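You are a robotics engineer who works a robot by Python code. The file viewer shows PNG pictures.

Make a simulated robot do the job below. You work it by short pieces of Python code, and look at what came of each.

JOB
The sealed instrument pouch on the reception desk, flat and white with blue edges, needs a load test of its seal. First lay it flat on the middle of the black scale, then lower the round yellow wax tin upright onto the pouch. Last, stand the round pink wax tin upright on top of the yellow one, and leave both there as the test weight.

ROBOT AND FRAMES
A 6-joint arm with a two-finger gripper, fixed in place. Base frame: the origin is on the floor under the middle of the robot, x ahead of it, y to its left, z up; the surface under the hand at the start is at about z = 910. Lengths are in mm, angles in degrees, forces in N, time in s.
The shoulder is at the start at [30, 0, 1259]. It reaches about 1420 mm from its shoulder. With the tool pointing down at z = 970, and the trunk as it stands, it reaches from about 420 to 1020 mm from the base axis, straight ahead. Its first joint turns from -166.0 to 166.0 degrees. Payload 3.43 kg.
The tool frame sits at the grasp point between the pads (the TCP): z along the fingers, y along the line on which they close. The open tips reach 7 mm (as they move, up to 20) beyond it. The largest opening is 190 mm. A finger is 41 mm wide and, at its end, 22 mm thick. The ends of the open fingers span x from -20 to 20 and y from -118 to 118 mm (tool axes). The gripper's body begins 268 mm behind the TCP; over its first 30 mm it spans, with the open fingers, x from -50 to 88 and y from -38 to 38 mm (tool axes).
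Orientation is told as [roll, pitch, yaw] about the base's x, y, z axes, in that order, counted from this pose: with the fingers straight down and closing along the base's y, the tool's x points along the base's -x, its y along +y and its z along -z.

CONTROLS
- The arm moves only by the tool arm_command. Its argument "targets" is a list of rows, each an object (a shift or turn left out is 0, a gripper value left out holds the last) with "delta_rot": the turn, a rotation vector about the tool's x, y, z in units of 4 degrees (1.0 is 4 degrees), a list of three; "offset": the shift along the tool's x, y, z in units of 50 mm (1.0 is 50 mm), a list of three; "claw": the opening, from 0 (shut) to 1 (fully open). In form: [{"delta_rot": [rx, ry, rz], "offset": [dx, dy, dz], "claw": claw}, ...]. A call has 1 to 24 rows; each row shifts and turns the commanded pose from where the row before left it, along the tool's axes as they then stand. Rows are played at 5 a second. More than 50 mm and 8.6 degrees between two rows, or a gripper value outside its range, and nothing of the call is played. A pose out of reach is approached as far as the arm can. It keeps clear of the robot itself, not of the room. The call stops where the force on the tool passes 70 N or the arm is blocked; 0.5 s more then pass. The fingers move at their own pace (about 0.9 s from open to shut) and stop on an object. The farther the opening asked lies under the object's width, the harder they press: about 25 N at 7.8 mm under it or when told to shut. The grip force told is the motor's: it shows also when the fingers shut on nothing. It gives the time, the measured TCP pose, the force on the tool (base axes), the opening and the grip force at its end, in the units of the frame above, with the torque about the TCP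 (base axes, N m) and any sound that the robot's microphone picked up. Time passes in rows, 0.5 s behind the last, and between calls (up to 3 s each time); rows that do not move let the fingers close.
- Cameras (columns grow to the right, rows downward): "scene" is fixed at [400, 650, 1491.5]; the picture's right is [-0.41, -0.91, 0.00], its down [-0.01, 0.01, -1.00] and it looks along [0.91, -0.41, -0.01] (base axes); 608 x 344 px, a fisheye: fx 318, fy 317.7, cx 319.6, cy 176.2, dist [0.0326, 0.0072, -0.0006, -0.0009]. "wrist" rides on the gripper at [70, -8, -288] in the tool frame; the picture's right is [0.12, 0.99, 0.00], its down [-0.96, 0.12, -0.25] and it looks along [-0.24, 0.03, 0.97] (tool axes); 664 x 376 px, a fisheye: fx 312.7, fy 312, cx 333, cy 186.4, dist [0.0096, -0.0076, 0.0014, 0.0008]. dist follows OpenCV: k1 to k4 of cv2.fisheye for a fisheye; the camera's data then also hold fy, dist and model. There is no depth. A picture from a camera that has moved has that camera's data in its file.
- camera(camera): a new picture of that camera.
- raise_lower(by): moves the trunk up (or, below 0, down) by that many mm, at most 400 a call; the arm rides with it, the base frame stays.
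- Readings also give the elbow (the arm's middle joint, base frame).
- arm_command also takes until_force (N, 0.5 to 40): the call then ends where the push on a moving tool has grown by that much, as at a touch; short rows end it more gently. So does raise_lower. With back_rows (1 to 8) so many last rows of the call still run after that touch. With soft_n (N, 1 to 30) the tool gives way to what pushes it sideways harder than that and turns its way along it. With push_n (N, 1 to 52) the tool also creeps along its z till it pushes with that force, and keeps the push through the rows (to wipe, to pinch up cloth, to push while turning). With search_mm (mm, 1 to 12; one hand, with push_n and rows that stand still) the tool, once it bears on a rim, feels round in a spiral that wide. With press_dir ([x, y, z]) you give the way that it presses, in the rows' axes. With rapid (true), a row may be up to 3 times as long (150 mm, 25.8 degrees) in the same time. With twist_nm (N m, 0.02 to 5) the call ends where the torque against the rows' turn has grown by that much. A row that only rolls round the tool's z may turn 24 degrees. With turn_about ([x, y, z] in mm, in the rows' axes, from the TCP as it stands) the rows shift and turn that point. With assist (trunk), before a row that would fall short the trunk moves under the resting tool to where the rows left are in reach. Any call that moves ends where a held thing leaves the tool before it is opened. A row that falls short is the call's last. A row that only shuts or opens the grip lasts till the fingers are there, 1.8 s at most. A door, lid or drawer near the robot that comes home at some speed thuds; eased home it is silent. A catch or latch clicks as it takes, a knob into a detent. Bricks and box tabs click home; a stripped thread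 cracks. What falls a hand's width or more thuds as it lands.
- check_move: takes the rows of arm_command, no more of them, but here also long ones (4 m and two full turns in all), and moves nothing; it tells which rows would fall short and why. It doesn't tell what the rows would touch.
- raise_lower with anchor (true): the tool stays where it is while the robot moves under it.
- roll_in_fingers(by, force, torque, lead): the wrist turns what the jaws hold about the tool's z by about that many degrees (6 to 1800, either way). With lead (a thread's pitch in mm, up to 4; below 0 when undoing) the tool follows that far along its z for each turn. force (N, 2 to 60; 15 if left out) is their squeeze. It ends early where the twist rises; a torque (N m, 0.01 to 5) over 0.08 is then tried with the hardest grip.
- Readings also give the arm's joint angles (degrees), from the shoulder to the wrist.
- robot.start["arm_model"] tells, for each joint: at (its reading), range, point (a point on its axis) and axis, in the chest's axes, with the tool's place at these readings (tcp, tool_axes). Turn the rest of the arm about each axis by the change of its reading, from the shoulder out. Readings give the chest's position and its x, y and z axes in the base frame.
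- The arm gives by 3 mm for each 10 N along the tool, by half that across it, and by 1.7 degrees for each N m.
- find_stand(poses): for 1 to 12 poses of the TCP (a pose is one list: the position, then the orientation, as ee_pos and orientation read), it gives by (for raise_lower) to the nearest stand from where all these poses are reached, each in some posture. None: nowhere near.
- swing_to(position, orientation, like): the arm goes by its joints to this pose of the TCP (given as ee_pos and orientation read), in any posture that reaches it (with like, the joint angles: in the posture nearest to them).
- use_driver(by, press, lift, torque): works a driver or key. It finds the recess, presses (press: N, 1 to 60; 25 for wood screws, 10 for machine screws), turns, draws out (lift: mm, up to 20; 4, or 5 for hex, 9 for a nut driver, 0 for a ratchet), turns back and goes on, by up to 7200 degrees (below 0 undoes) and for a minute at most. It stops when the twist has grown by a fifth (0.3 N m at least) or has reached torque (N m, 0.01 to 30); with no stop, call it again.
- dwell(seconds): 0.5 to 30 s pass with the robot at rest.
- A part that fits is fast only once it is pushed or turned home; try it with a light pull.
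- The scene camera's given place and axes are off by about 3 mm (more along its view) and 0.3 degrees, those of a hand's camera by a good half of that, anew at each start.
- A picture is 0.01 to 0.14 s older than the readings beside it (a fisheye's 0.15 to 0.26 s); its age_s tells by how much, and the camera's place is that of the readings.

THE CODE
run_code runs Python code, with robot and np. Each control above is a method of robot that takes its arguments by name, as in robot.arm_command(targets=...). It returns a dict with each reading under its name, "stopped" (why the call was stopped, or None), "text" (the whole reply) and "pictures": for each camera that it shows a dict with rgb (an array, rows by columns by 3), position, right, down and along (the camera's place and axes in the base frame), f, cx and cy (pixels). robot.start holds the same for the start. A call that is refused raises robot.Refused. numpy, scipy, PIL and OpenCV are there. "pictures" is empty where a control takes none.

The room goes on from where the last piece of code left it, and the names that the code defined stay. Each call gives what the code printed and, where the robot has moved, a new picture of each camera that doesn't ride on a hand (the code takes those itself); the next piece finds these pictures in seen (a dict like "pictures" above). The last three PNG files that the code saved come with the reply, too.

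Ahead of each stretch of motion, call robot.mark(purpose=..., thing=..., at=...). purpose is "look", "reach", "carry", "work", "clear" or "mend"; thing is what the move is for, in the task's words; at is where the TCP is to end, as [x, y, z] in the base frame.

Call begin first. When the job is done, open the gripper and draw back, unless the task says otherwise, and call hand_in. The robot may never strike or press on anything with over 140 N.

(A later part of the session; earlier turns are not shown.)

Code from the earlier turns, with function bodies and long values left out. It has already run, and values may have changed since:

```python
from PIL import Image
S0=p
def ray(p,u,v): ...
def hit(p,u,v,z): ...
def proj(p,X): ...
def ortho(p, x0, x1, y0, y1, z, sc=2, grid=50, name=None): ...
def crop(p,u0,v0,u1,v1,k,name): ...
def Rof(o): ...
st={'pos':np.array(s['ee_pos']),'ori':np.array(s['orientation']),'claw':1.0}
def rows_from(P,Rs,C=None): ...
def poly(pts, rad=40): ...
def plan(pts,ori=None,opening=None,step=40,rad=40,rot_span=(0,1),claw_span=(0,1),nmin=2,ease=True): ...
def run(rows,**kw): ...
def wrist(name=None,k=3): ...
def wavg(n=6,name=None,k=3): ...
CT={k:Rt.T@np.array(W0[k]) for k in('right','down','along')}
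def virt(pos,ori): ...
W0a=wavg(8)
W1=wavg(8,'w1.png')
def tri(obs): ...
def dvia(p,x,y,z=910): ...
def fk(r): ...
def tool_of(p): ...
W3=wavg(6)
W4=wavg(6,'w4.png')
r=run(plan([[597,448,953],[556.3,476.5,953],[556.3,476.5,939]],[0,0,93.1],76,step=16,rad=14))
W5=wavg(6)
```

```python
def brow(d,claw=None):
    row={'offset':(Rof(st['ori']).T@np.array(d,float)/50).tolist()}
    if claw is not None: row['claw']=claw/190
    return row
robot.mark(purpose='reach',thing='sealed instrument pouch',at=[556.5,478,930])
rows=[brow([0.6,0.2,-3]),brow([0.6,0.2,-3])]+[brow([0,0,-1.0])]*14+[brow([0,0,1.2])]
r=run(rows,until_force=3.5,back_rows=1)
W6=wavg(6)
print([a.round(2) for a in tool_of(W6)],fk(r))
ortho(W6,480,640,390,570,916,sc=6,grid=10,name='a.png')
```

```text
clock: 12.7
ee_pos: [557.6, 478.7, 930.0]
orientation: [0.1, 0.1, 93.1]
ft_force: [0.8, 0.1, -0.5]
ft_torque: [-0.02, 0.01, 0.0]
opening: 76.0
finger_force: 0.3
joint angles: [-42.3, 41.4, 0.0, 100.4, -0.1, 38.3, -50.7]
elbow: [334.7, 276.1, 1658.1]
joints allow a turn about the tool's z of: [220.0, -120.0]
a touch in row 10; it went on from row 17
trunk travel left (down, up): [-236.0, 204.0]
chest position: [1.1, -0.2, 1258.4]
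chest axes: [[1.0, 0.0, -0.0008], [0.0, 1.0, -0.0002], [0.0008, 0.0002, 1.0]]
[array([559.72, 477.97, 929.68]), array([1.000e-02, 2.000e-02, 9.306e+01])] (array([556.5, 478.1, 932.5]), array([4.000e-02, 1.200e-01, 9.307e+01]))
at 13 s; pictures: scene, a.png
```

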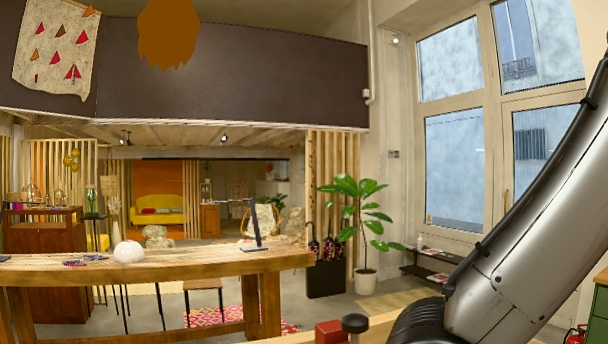

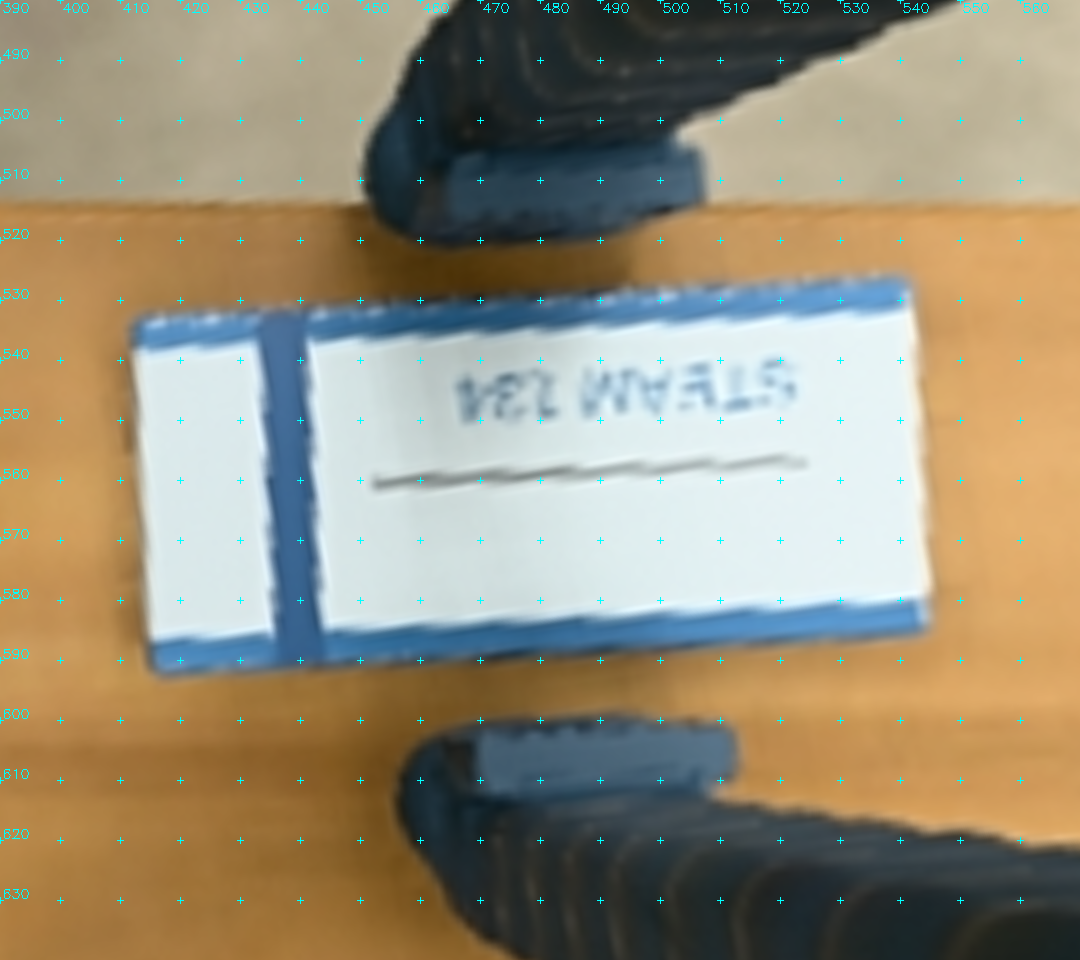

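```python
r=run([{'claw':c/190} for c in (68,62,58,54,54)])
W7=wavg(6)
ortho(W7,480,640,390,570,916,sc=6,grid=10,name='a.png')
```

```text
clock: 14.0
ee_pos: [557.4, 478.4, 930.9]
orientation: [0.3, 0.1, 93.1]
ft_force: [-0.9, 0.1, 1.0]
mean force: [-0.11, 0.1, 0.32]
ft_torque: [-0.02, 0.05, 0.0]
opening: 54.2
finger_force: 0.7
joint angles: [-42.1, 41.5, 0.0, 100.1, 0.1, 38.7, -51.0]
elbow: [337.6, 275.8, 1654.8]
joints allow a turn about the tool's z of: [220.0, -120.0]
trunk travel left (down, up): [-236.0, 204.0]
chest position: [0.9, -0.3, 1258.5]
chest axes: [[1.0, 0.0, -0.0006], [0.0, 1.0, -0.0001], [0.0006, 0.0001, 1.0]]
at 14 s; pictures: scene, a.png
```

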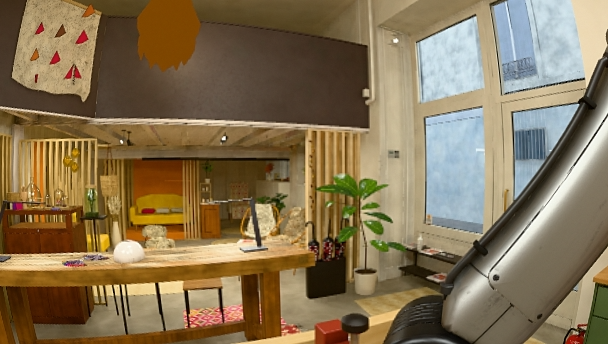

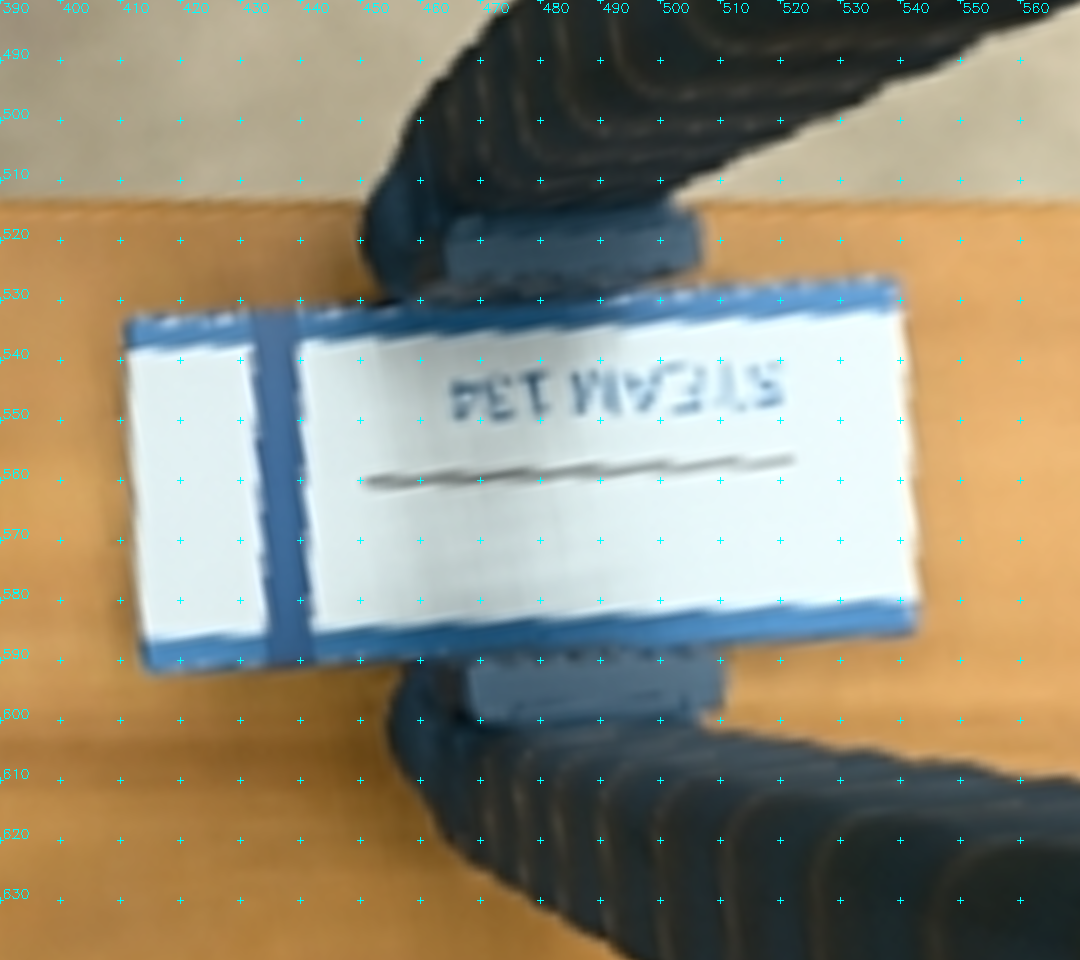

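```python
r=run([{'claw':c/190} for c in (49,49)])
W8=wavg(6)
ortho(W8,480,640,390,570,916,sc=6,grid=10,name='a.png')
```

```text
clock: 15.0
ee_pos: [557.2, 478.2, 932.7]
orientation: [0.2, 0.0, 93.0]
ft_force: [1.0, -1.3, 6.7]
mean force: [-0.05, -0.81, 4.99]
ft_torque: [-0.01, -0.02, -0.01]
opening: 46.8
finger_force: 1.0
joint angles: [-42.1, 41.2, 0.0, 100.2, 0.1, 38.8, -51.0]
elbow: [333.9, 275.3, 1657.8]
joints allow a turn about the tool's z of: [220.0, -120.0]
trunk travel left (down, up): [-236.0, 204.0]
chest position: [0.8, -0.5, 1258.5]
chest axes: [[1.0, 0.0, -0.0005], [0.0, 1.0, 0.0001], [0.0005, -0.0001, 1.0]]
at 15 s; pictures: scene, a.png
```

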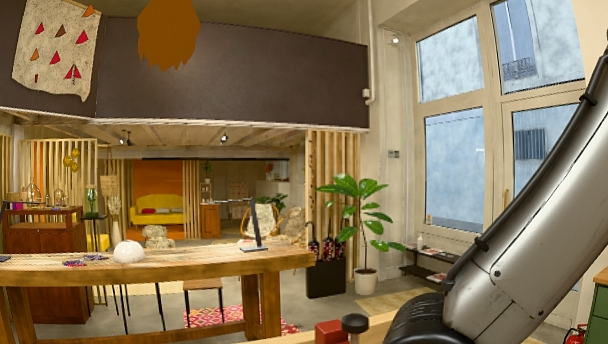

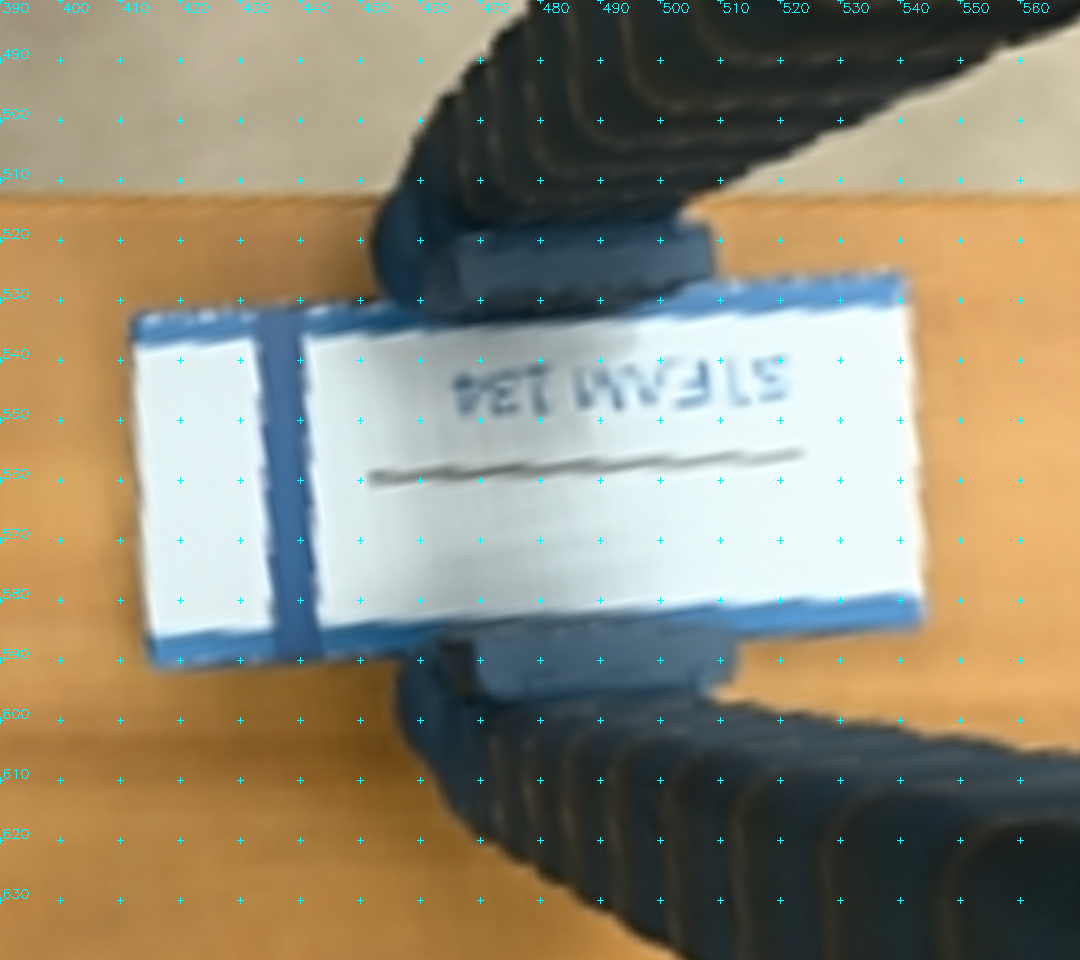

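```python
ims=[np.array(Image.fromarray((255*(p['rgb'][140:225,270:395]/255.)**0.6).astype(np.uint8)).resize((1000,680),Image.BICUBIC)) for p in (W5,W6,W7,W8)]
Image.fromarray(np.vstack([np.hstack(ims[:2]),np.hstack(ims[2:])])).save('a.png')
print(fk(r))
for p in (W5,W6,W7,W8): print([a.round(2) for a in tool_of(p)])
im=S0['rgb'][230:300,555:608]
Image.fromarray(im).resize((53*14,70*14),Image.BICUBIC).save('b.png')
```

```text
(array([557.4, 476.7, 936.5]), array([1.800e-01, 7.000e-02, 9.302e+01]))
[array([555.56, 477.7 , 941.19]), array([ 4.000e-02, -7.000e-02,  9.313e+01])]
[array([559.72, 477.97, 929.68]), array([1.000e-02, 2.000e-02, 9.306e+01])]
[array([558.96, 477.16, 929.25]), array([ 3.600e-01, -8.000e-02,  9.307e+01])]
[array([557.91, 478.13, 932.06]), array([ 0.23, -0.1 , 93.05])]
at 15 s; pictures: a.png, b.png
```

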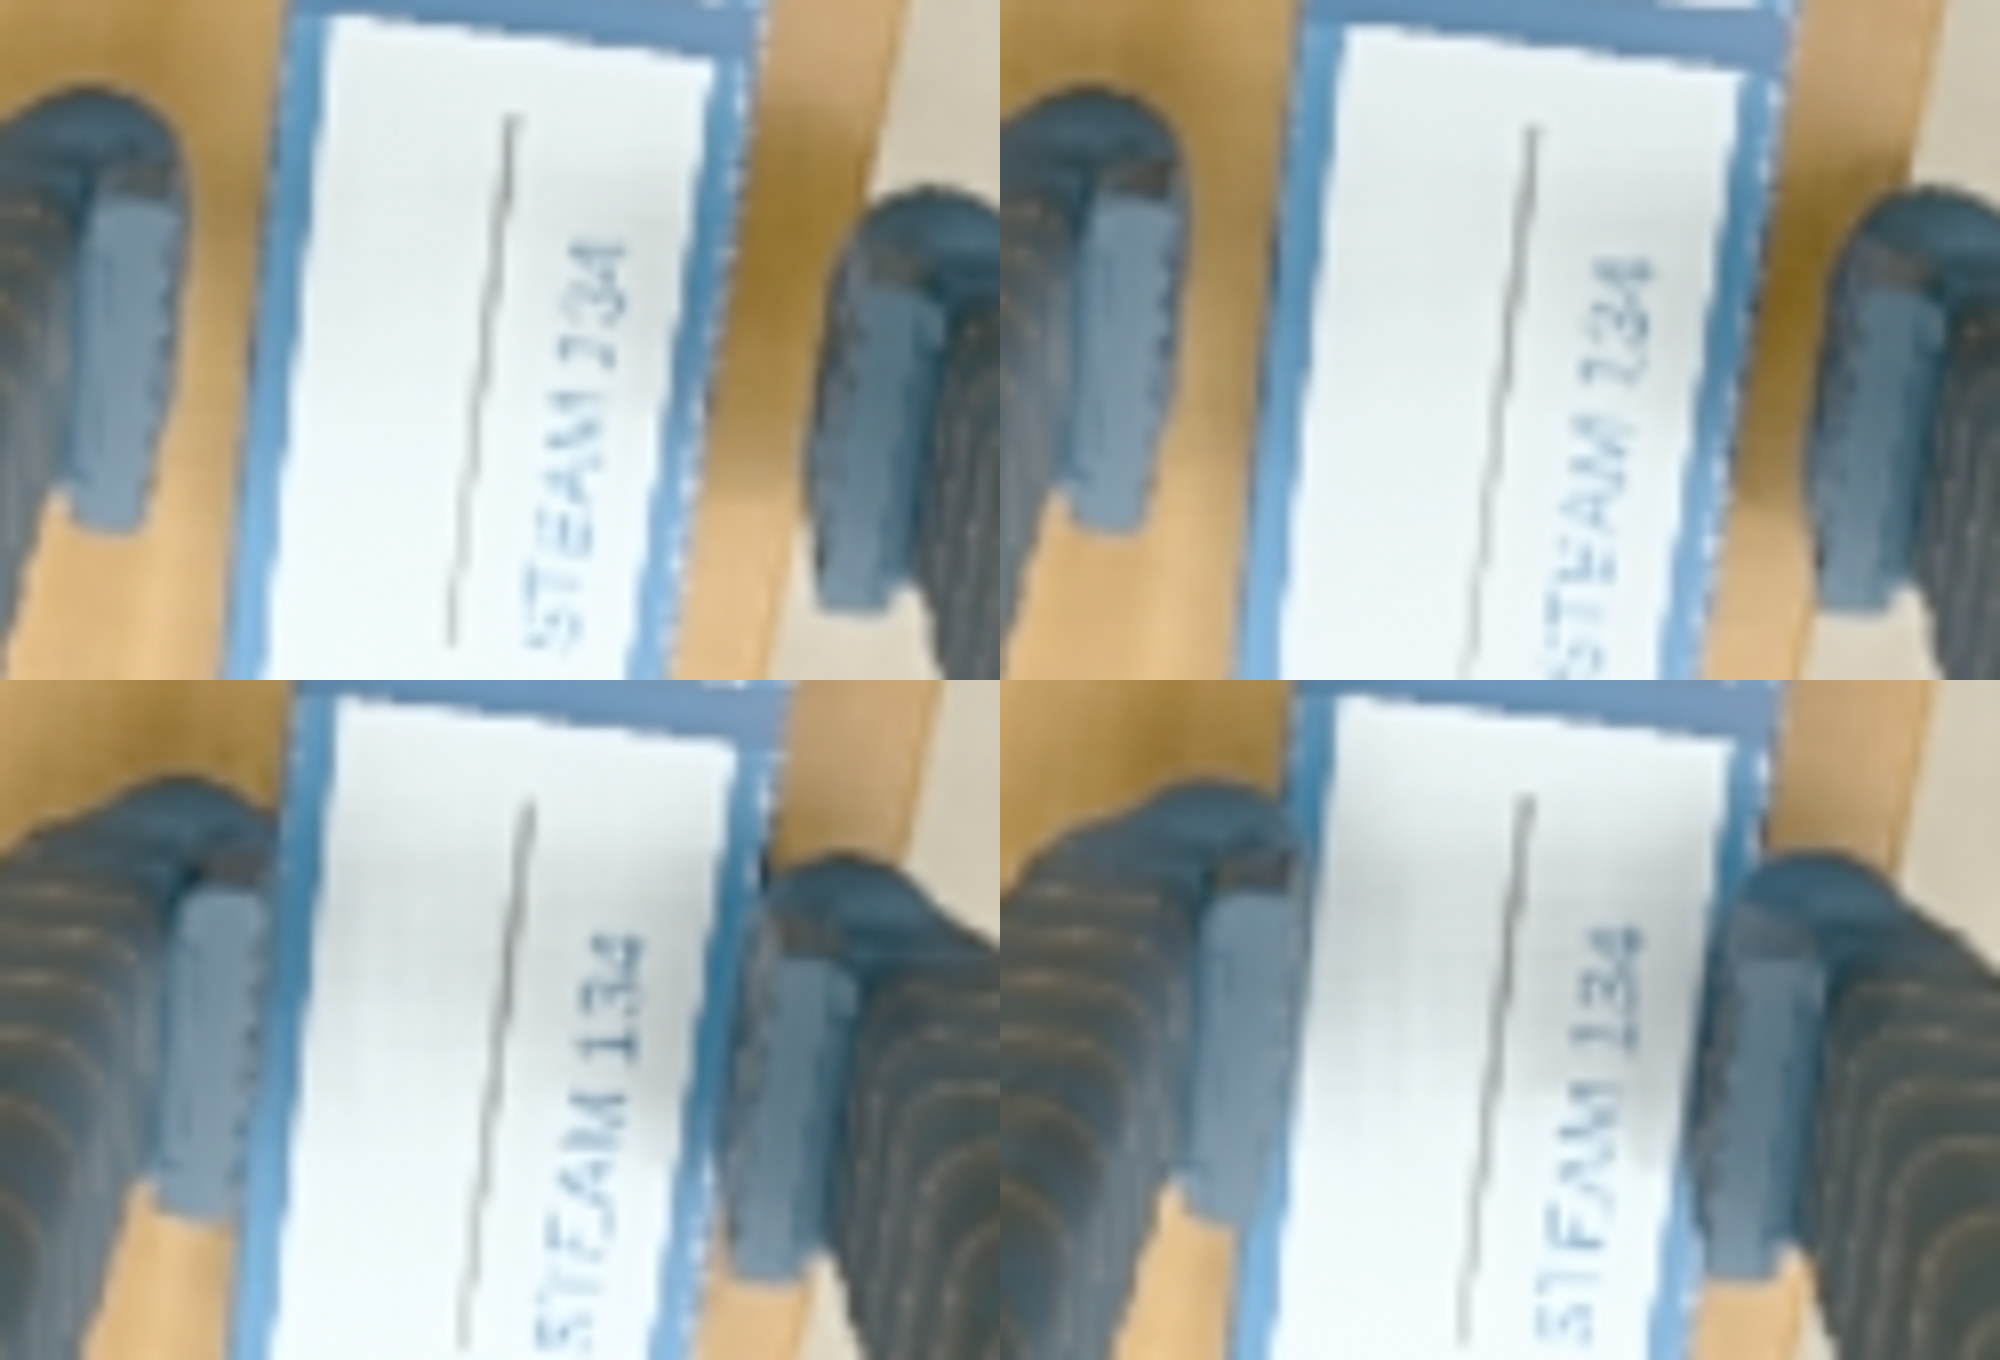

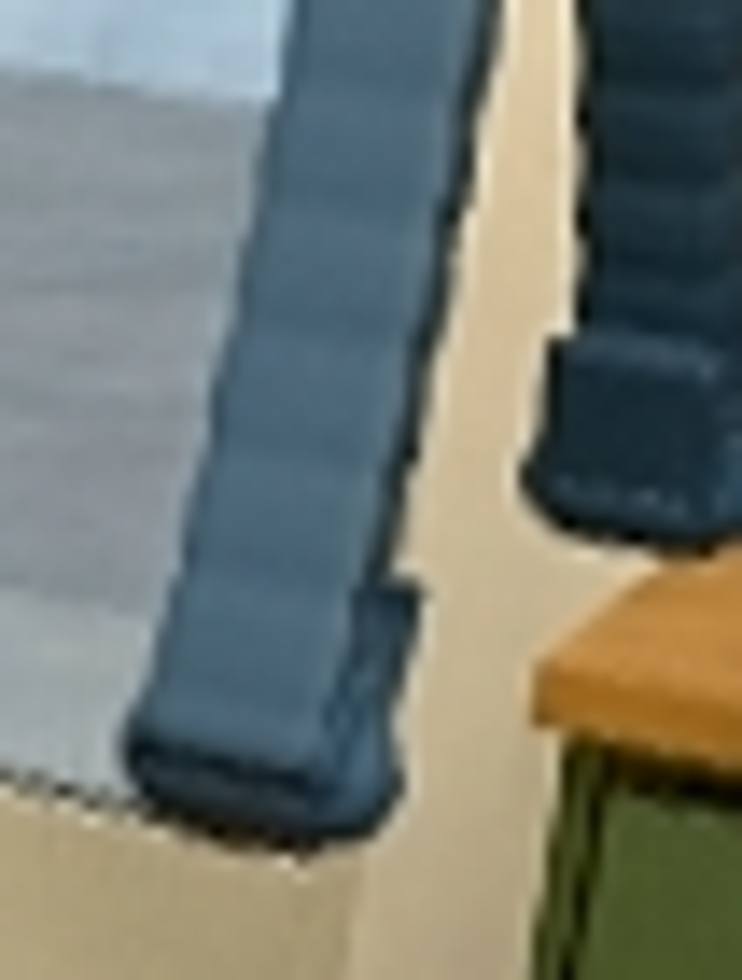

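```python
r=robot.dwell(seconds=0.6);print(r['text'],fk(r))
W9=wavg(6)
print([a.round(2) for a in tool_of(W9)])
ims=[np.array(Image.fromarray((255*(p['rgb'][110:250,270:395]/255.)**0.6).astype(np.uint8)).resize((1000,1120),Image.BICUBIC)) for p in (W8,W9)]
Image.fromarray(np.hstack(ims)).save('a.png')
Image.fromarray(W0a['rgb'][138:182,562:614]).resize((52*24,44*24),Image.NEAREST).save('b.png')
Image.fromarray(W1['rgb'][245:280,410:440]).resize((30*24,35*24),Image.NEAREST).save('c.png')
```

```text
clock: 15.6
ee_pos: [557.1, 478.2, 932.7]
orientation: [0.2, 0.0, 93.0]
ft_force: [-0.1, -1.1, 6.7]
mean force: [0.46, -1.27, 7.07]
ft_torque: [0.0, -0.03, 0.01]
opening: 46.8
finger_force: 0.7
joint angles: [-42.1, 41.2, 0.0, 100.2, 0.1, 38.8, -51.0]
elbow: [333.9, 275.3, 1657.8]
trunk travel left (down, up): [-236.0, 204.0]
chest position: [0.7, -0.5, 1258.5]
chest axes: [[1.0, 0.0, -0.0005], [0.0, 1.0, 0.0001], [0.0005, -0.0001, 1.0]] (array([557.3, 476.7, 936.5]), array([1.800e-01, 7.000e-02, 9.302e+01]))
[array([557.84, 478.14, 932.09]), array([ 0.22, -0.13, 93.06])]
at 16 s; pictures: scene, a.png, b.png, c.png
```

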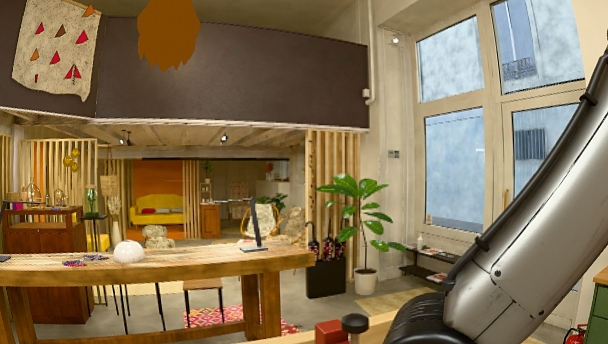

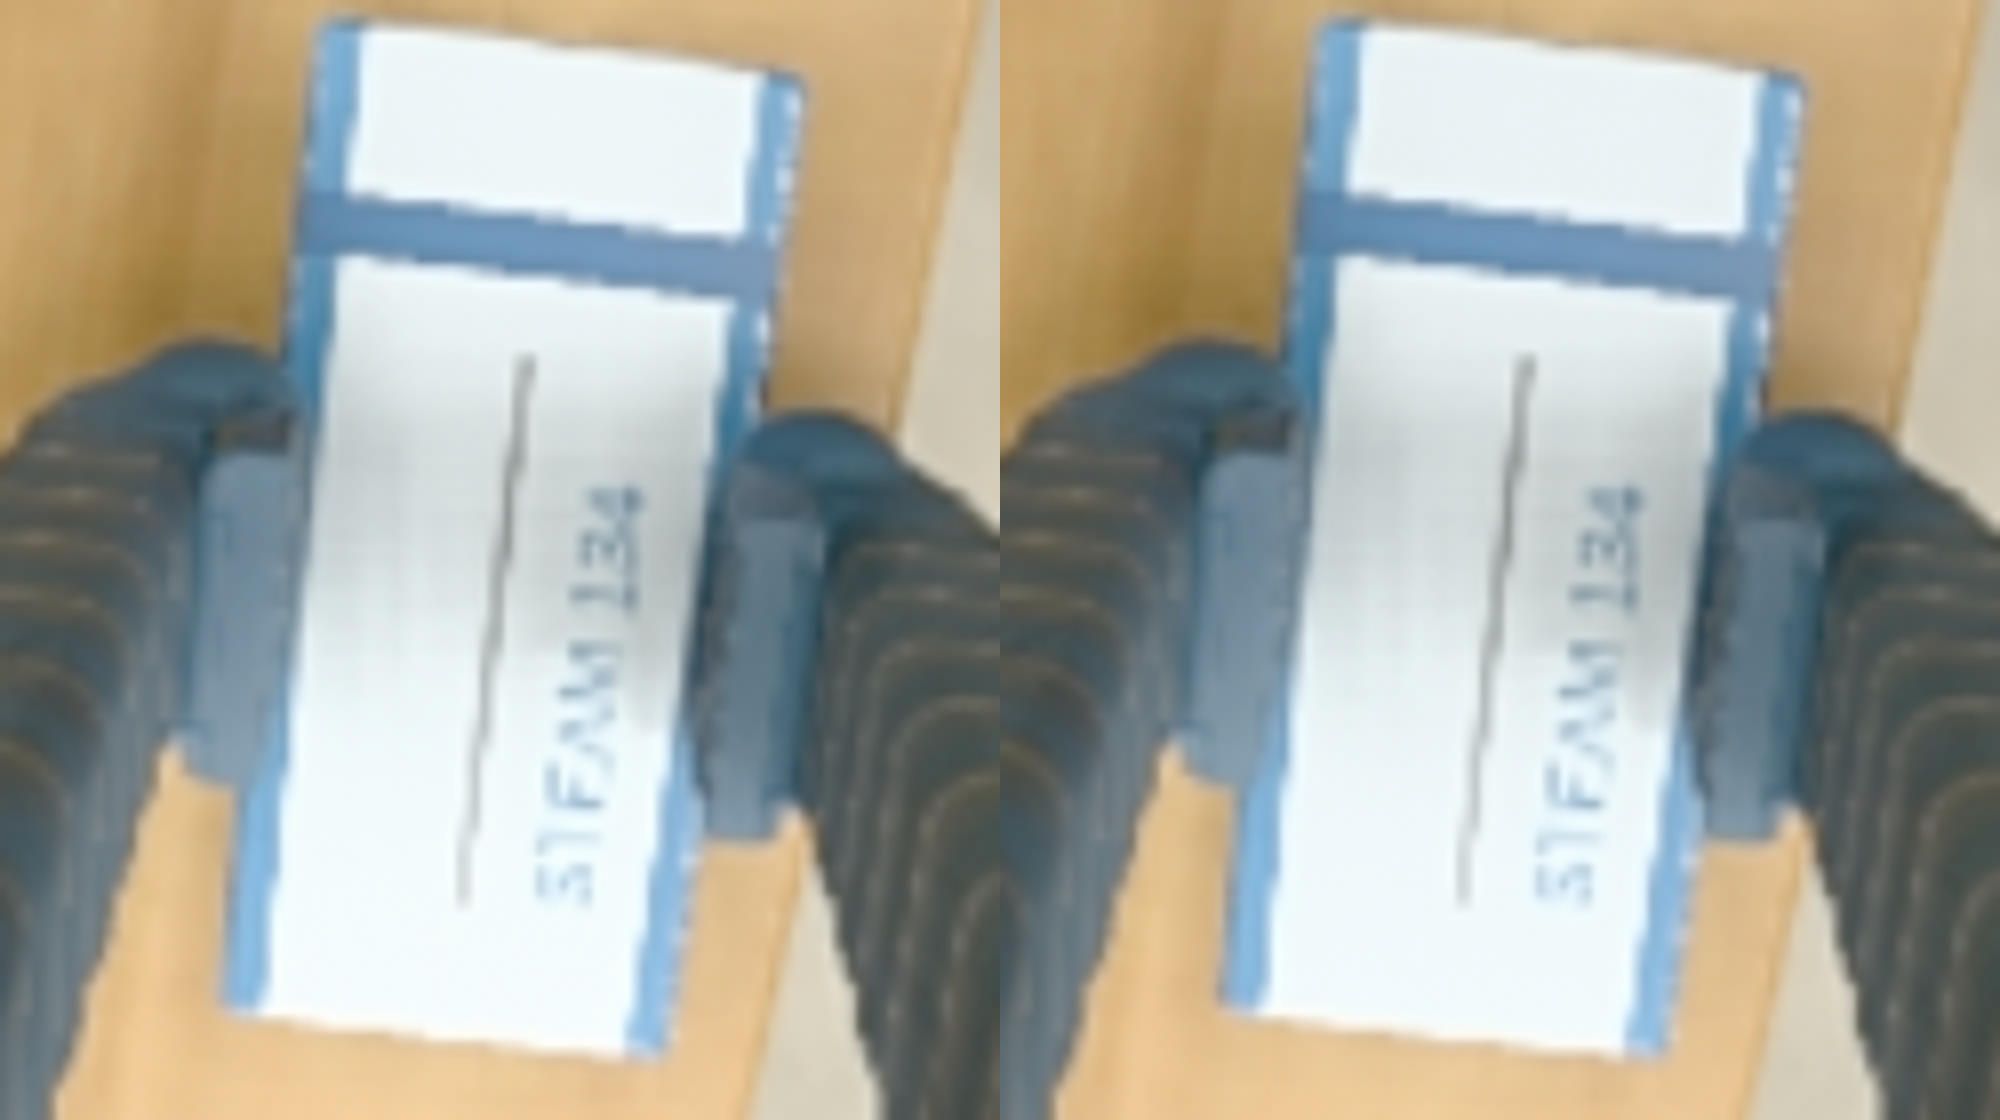

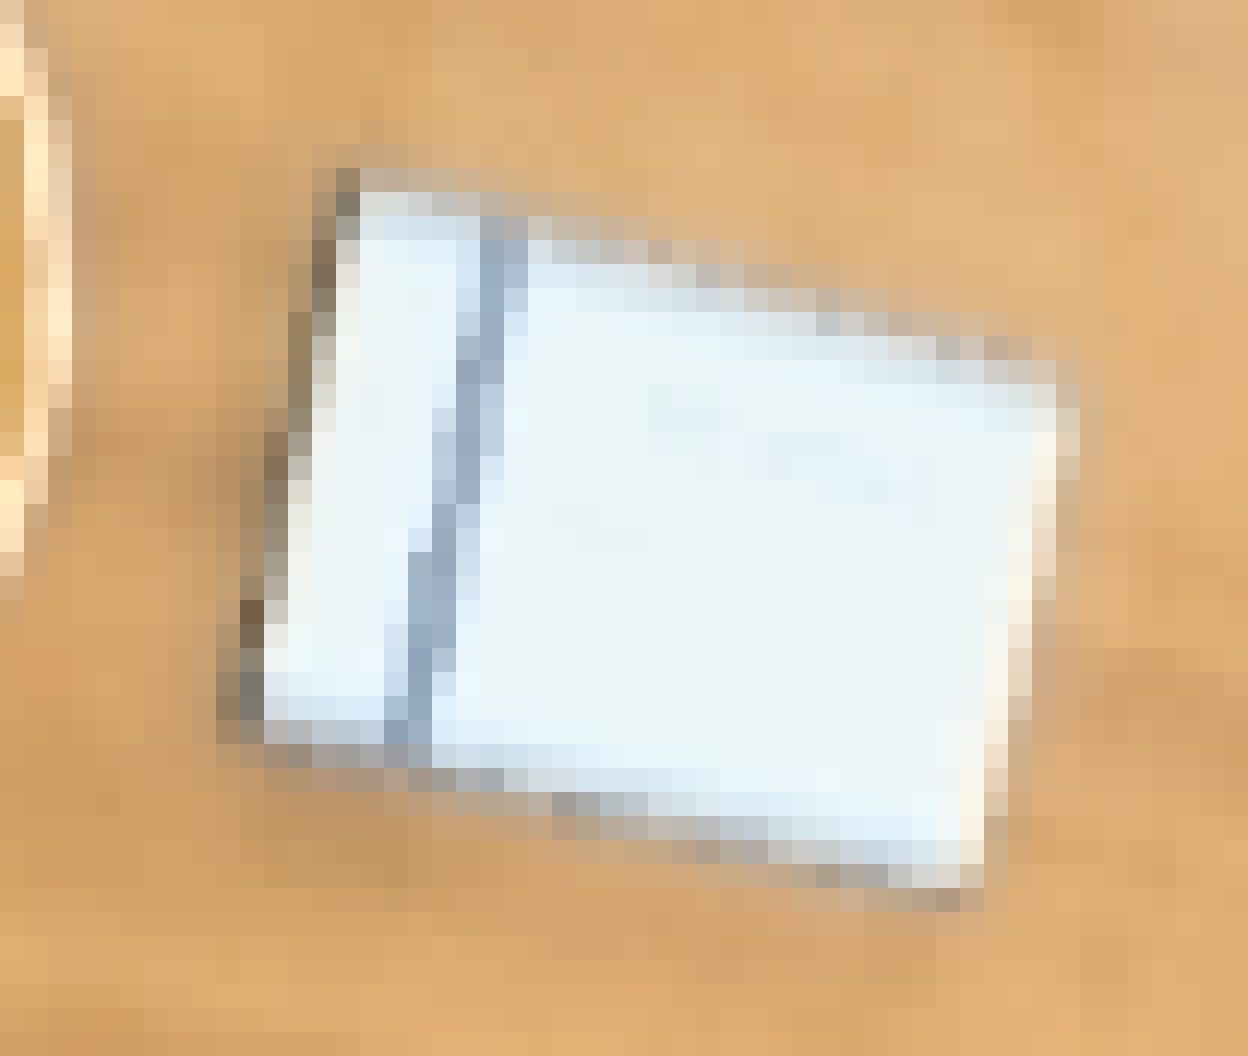

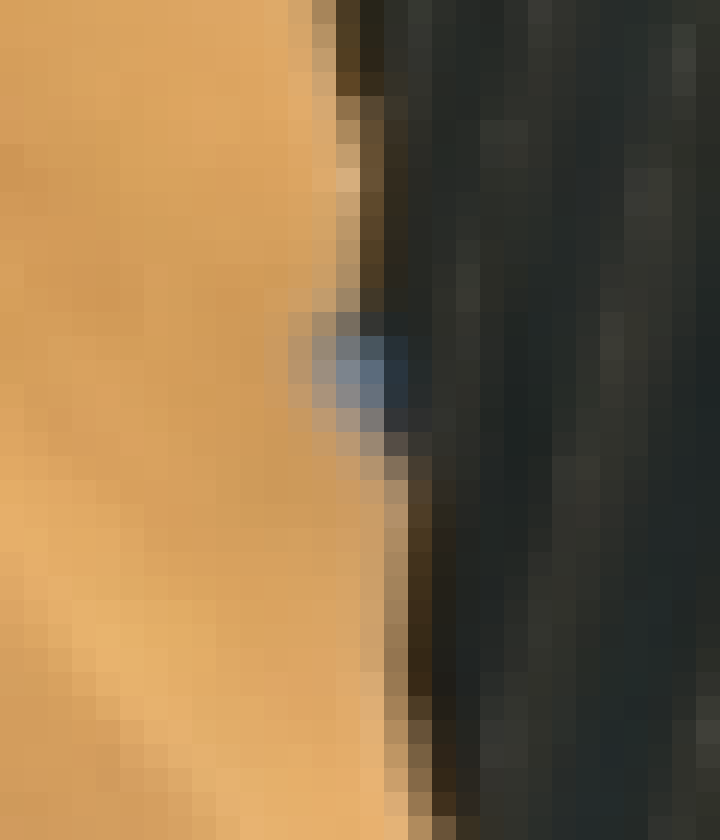

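```python
robot.mark(purpose='mend',thing='sealed instrument pouch',at=[557,478,929])
r=run([brow([0,0,4.5]),brow([0,0,0.5],68),{'claw':68/190}]);print(fk(r))
Wa=wavg(4)
a=ortho(Wa,500,620,400,560,913,sc=6,grid=10,name='a.png')
```

```text
clock: 16.5
ee_pos: [557.0, 476.8, 934.7]
orientation: [0.2, 0.0, 93.0]
ft_force: [0.6, 0.3, -0.6]
ft_torque: [-0.01, -0.03, 0.02]
opening: 68.1
finger_force: 0.1
joint angles: [-42.2, 41.1, 0.0, 100.3, 0.2, 38.8, -51.0]
elbow: [334.1, 276.1, 1660.2]
joints allow a turn about the tool's z of: [220.0, -120.0]
trunk travel left (down, up): [-236.0, 204.0]
chest position: [1.0, -0.2, 1258.4]
chest axes: [[1.0, 0.0, -0.0008], [0.0, 1.0, -0.0001], [0.0008, 0.0001, 1.0]]
(array([555.8, 477.7, 936.8]), array([2.400e-01, 4.000e-02, 9.304e+01]))
at 17 s; pictures: scene, a.png
```

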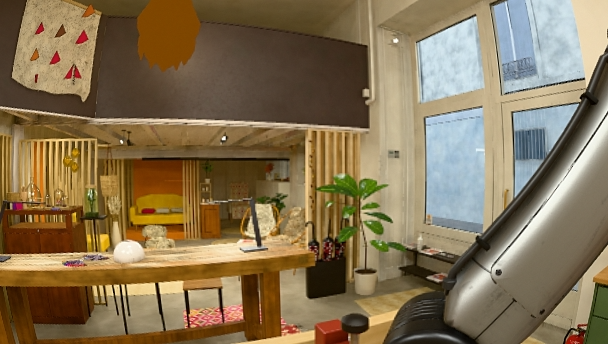

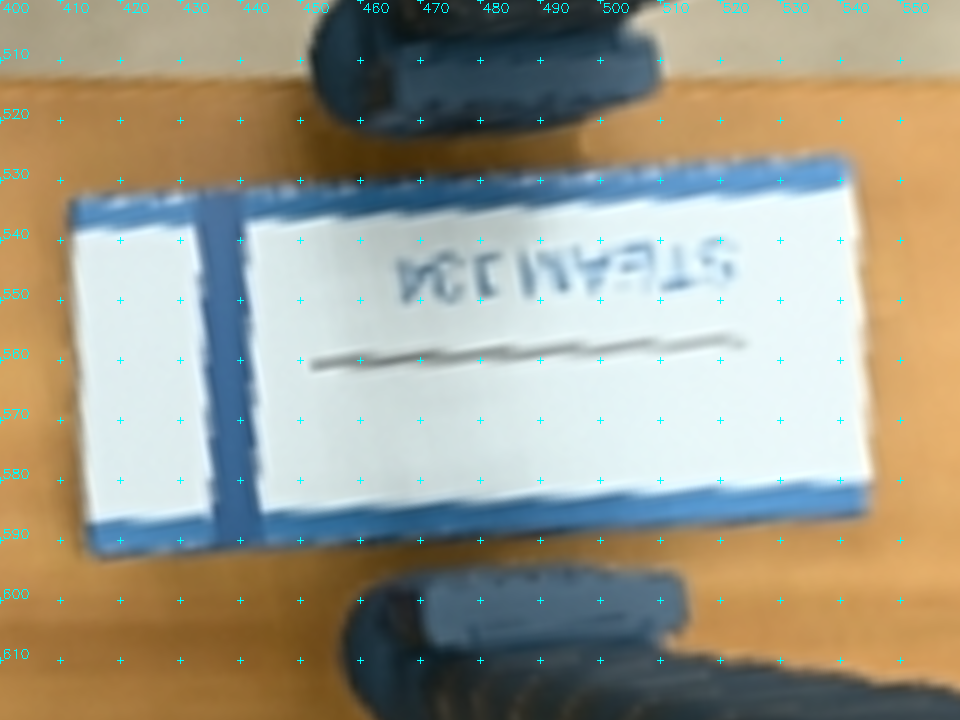

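```python
r=run([brow([0,0,-3.5]),brow([0,0,-2]),brow([0,0,-1.3]),{},{}]);print(fk(r))
```

```text
clock: 17.6
ee_pos: [557.2, 478.1, 928.9]
orientation: [-0.1, 0.0, 93.1]
ft_force: [0.7, -0.6, 3.6]
mean force: [-0.67, -0.72, 3.0]
ft_torque: [-0.02, -0.11, -0.06]
opening: 68.1
finger_force: 0.1
joint angles: [-42.2, 41.3, 0.0, 100.6, 0.0, 38.0, -50.7]
elbow: [336.8, 276.0, 1659.0]
joints allow a turn about the tool's z of: [220.0, -120.0]
trunk travel left (down, up): [-236.0, 204.0]
chest position: [0.9, -0.4, 1258.5]
chest axes: [[1.0, 0.0, -0.0006], [0.0, 1.0, 0.0], [0.0006, 0.0, 1.0]]
(array([557.1, 477.5, 933. ]), array([-9.000e-02, -6.000e-02,  9.289e+01]))
at 18 s; pictures: scene
```

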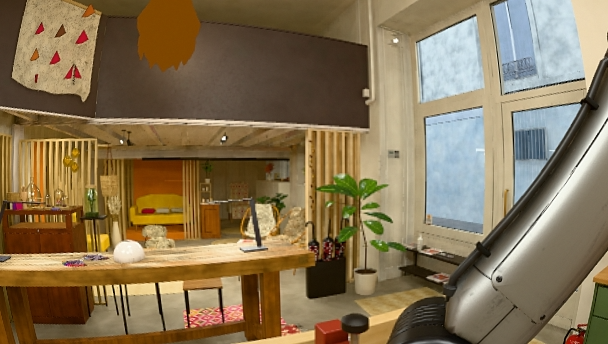

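```python
r=run([{'claw':60/190},{'claw':53/190},{},{}]);print(fk(r))
Wb=wavg(4)
a=ortho(Wb,500,620,400,560,913,sc=6,grid=10,name='a.png')
```

```text
clock: 19.0
ee_pos: [557.1, 478.1, 929.3]
orientation: [0.1, 0.0, 93.2]
ft_force: [-1.7, -0.8, 5.5]
mean force: [-1.12, -0.06, 4.93]
ft_torque: [-0.03, 0.08, -0.02]
opening: 53.3
finger_force: 0.5
joint angles: [-42.2, 41.3, 0.0, 100.6, 0.1, 38.2, -51.1]
elbow: [333.9, 274.9, 1655.4]
joints allow a turn about the tool's z of: [220.0, -120.0]
trunk travel left (down, up): [-236.0, 204.0]
chest position: [0.7, -0.4, 1258.5]
chest axes: [[1.0, 0.0, -0.0004], [0.0, 1.0, 0.0], [0.0004, 0.0, 1.0]]
(array([555.6, 476.8, 933.1]), array([1.000e-01, 2.000e-02, 9.322e+01]))
at 19 s; pictures: scene, a.png
```

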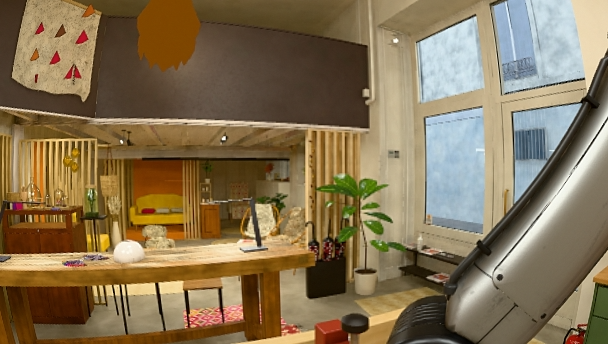

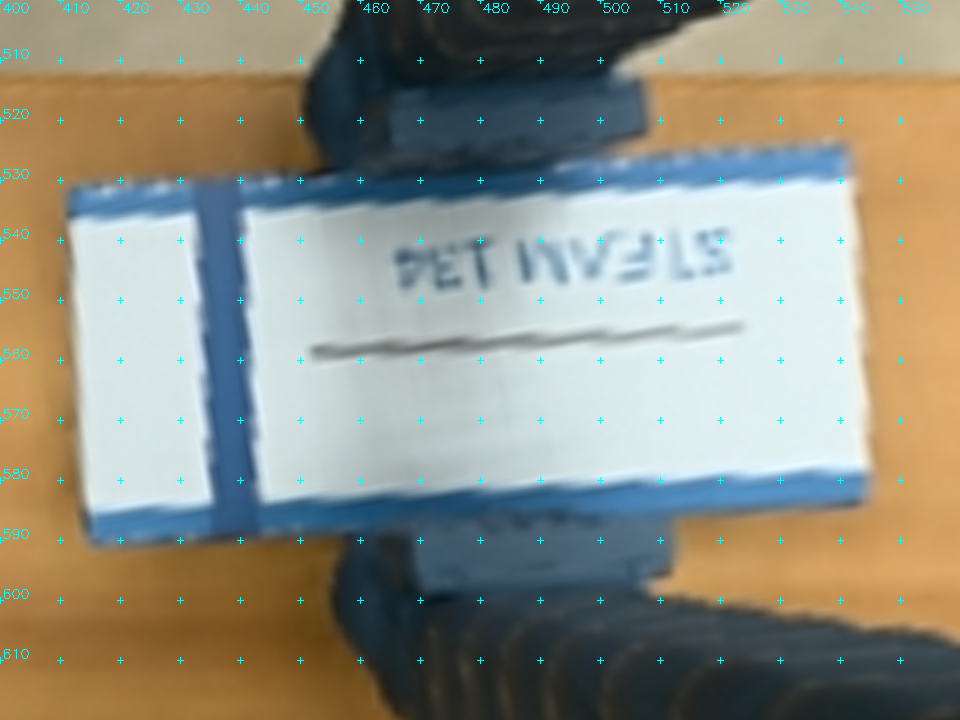

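```python
Wb=wavg(12)
def enh(p,u0,v0,w=36,h=66,k=14):
    im=p['rgb'][v0:v0+h,u0:u0+w]/255.
    im=np.clip(im*1.7,0,1)**0.8
    return np.array(Image.fromarray((255*im).astype(np.uint8)).resize((w*k,h*k),Image.BICUBIC))
Image.fromarray(np.hstack([enh(Wa,267,146),enh(W7,274,146),enh(Wb,275,146),enh(W9,278,146)])).save('a.png')
Image.fromarray(np.hstack([enh(Wa,360,156),enh(W7,353,156),enh(Wb,352,156),enh(W9,349,156)])).save('b.png')
def edges(p,z=913):
    o=ortho(p,500,610,416,430,z,sc=10,grid=0).astype(float).mean(1)
    g=np.gradient(o[:,2]-o[:,0]);x=500+np.arange(len(g))/10
    def pk(a,b,sg):
        m=(x>a)&(x<b);w=np.clip(sg*g[m],0,None)**2;return (x[m]*w).sum()/w.sum()
    e0,e1=pk(527,535,1),pk(588,597,-1)
    o=ortho(p,500,610,390,440,909.5,sc=10,grid=0).astype(float).mean(1);g=np.gradient(o[:,2]-o[:,0])
    d=pk(507,519,-1);t=tool_of(p)[0][0]
    return np.round([e1-e0,(e0+e1)/2-d,t-d],2)
for n,p in dict(W5=W5,W6=W6,W7=W7,W9=W9,Wa=Wa,Wb=Wb).items(): print(n,'width, pouch-desk, tool-desk',edges(p))
```

```text
W5 width, pouch-desk, tool-desk [60.12 49.59 44.69]
W6 width, pouch-desk, tool-desk [60.5  49.73 47.41]
W7 width, pouch-desk, tool-desk [60.15 50.1  47.11]
W9 width, pouch-desk, tool-desk [60.13 50.3  46.94]
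Wa width, pouch-desk, tool-desk [60.06 50.24 46.27]
Wb width, pouch-desk, tool-desk [60.2  49.01 45.67]
at 19 s; pictures: none, as the robot has not moved
```

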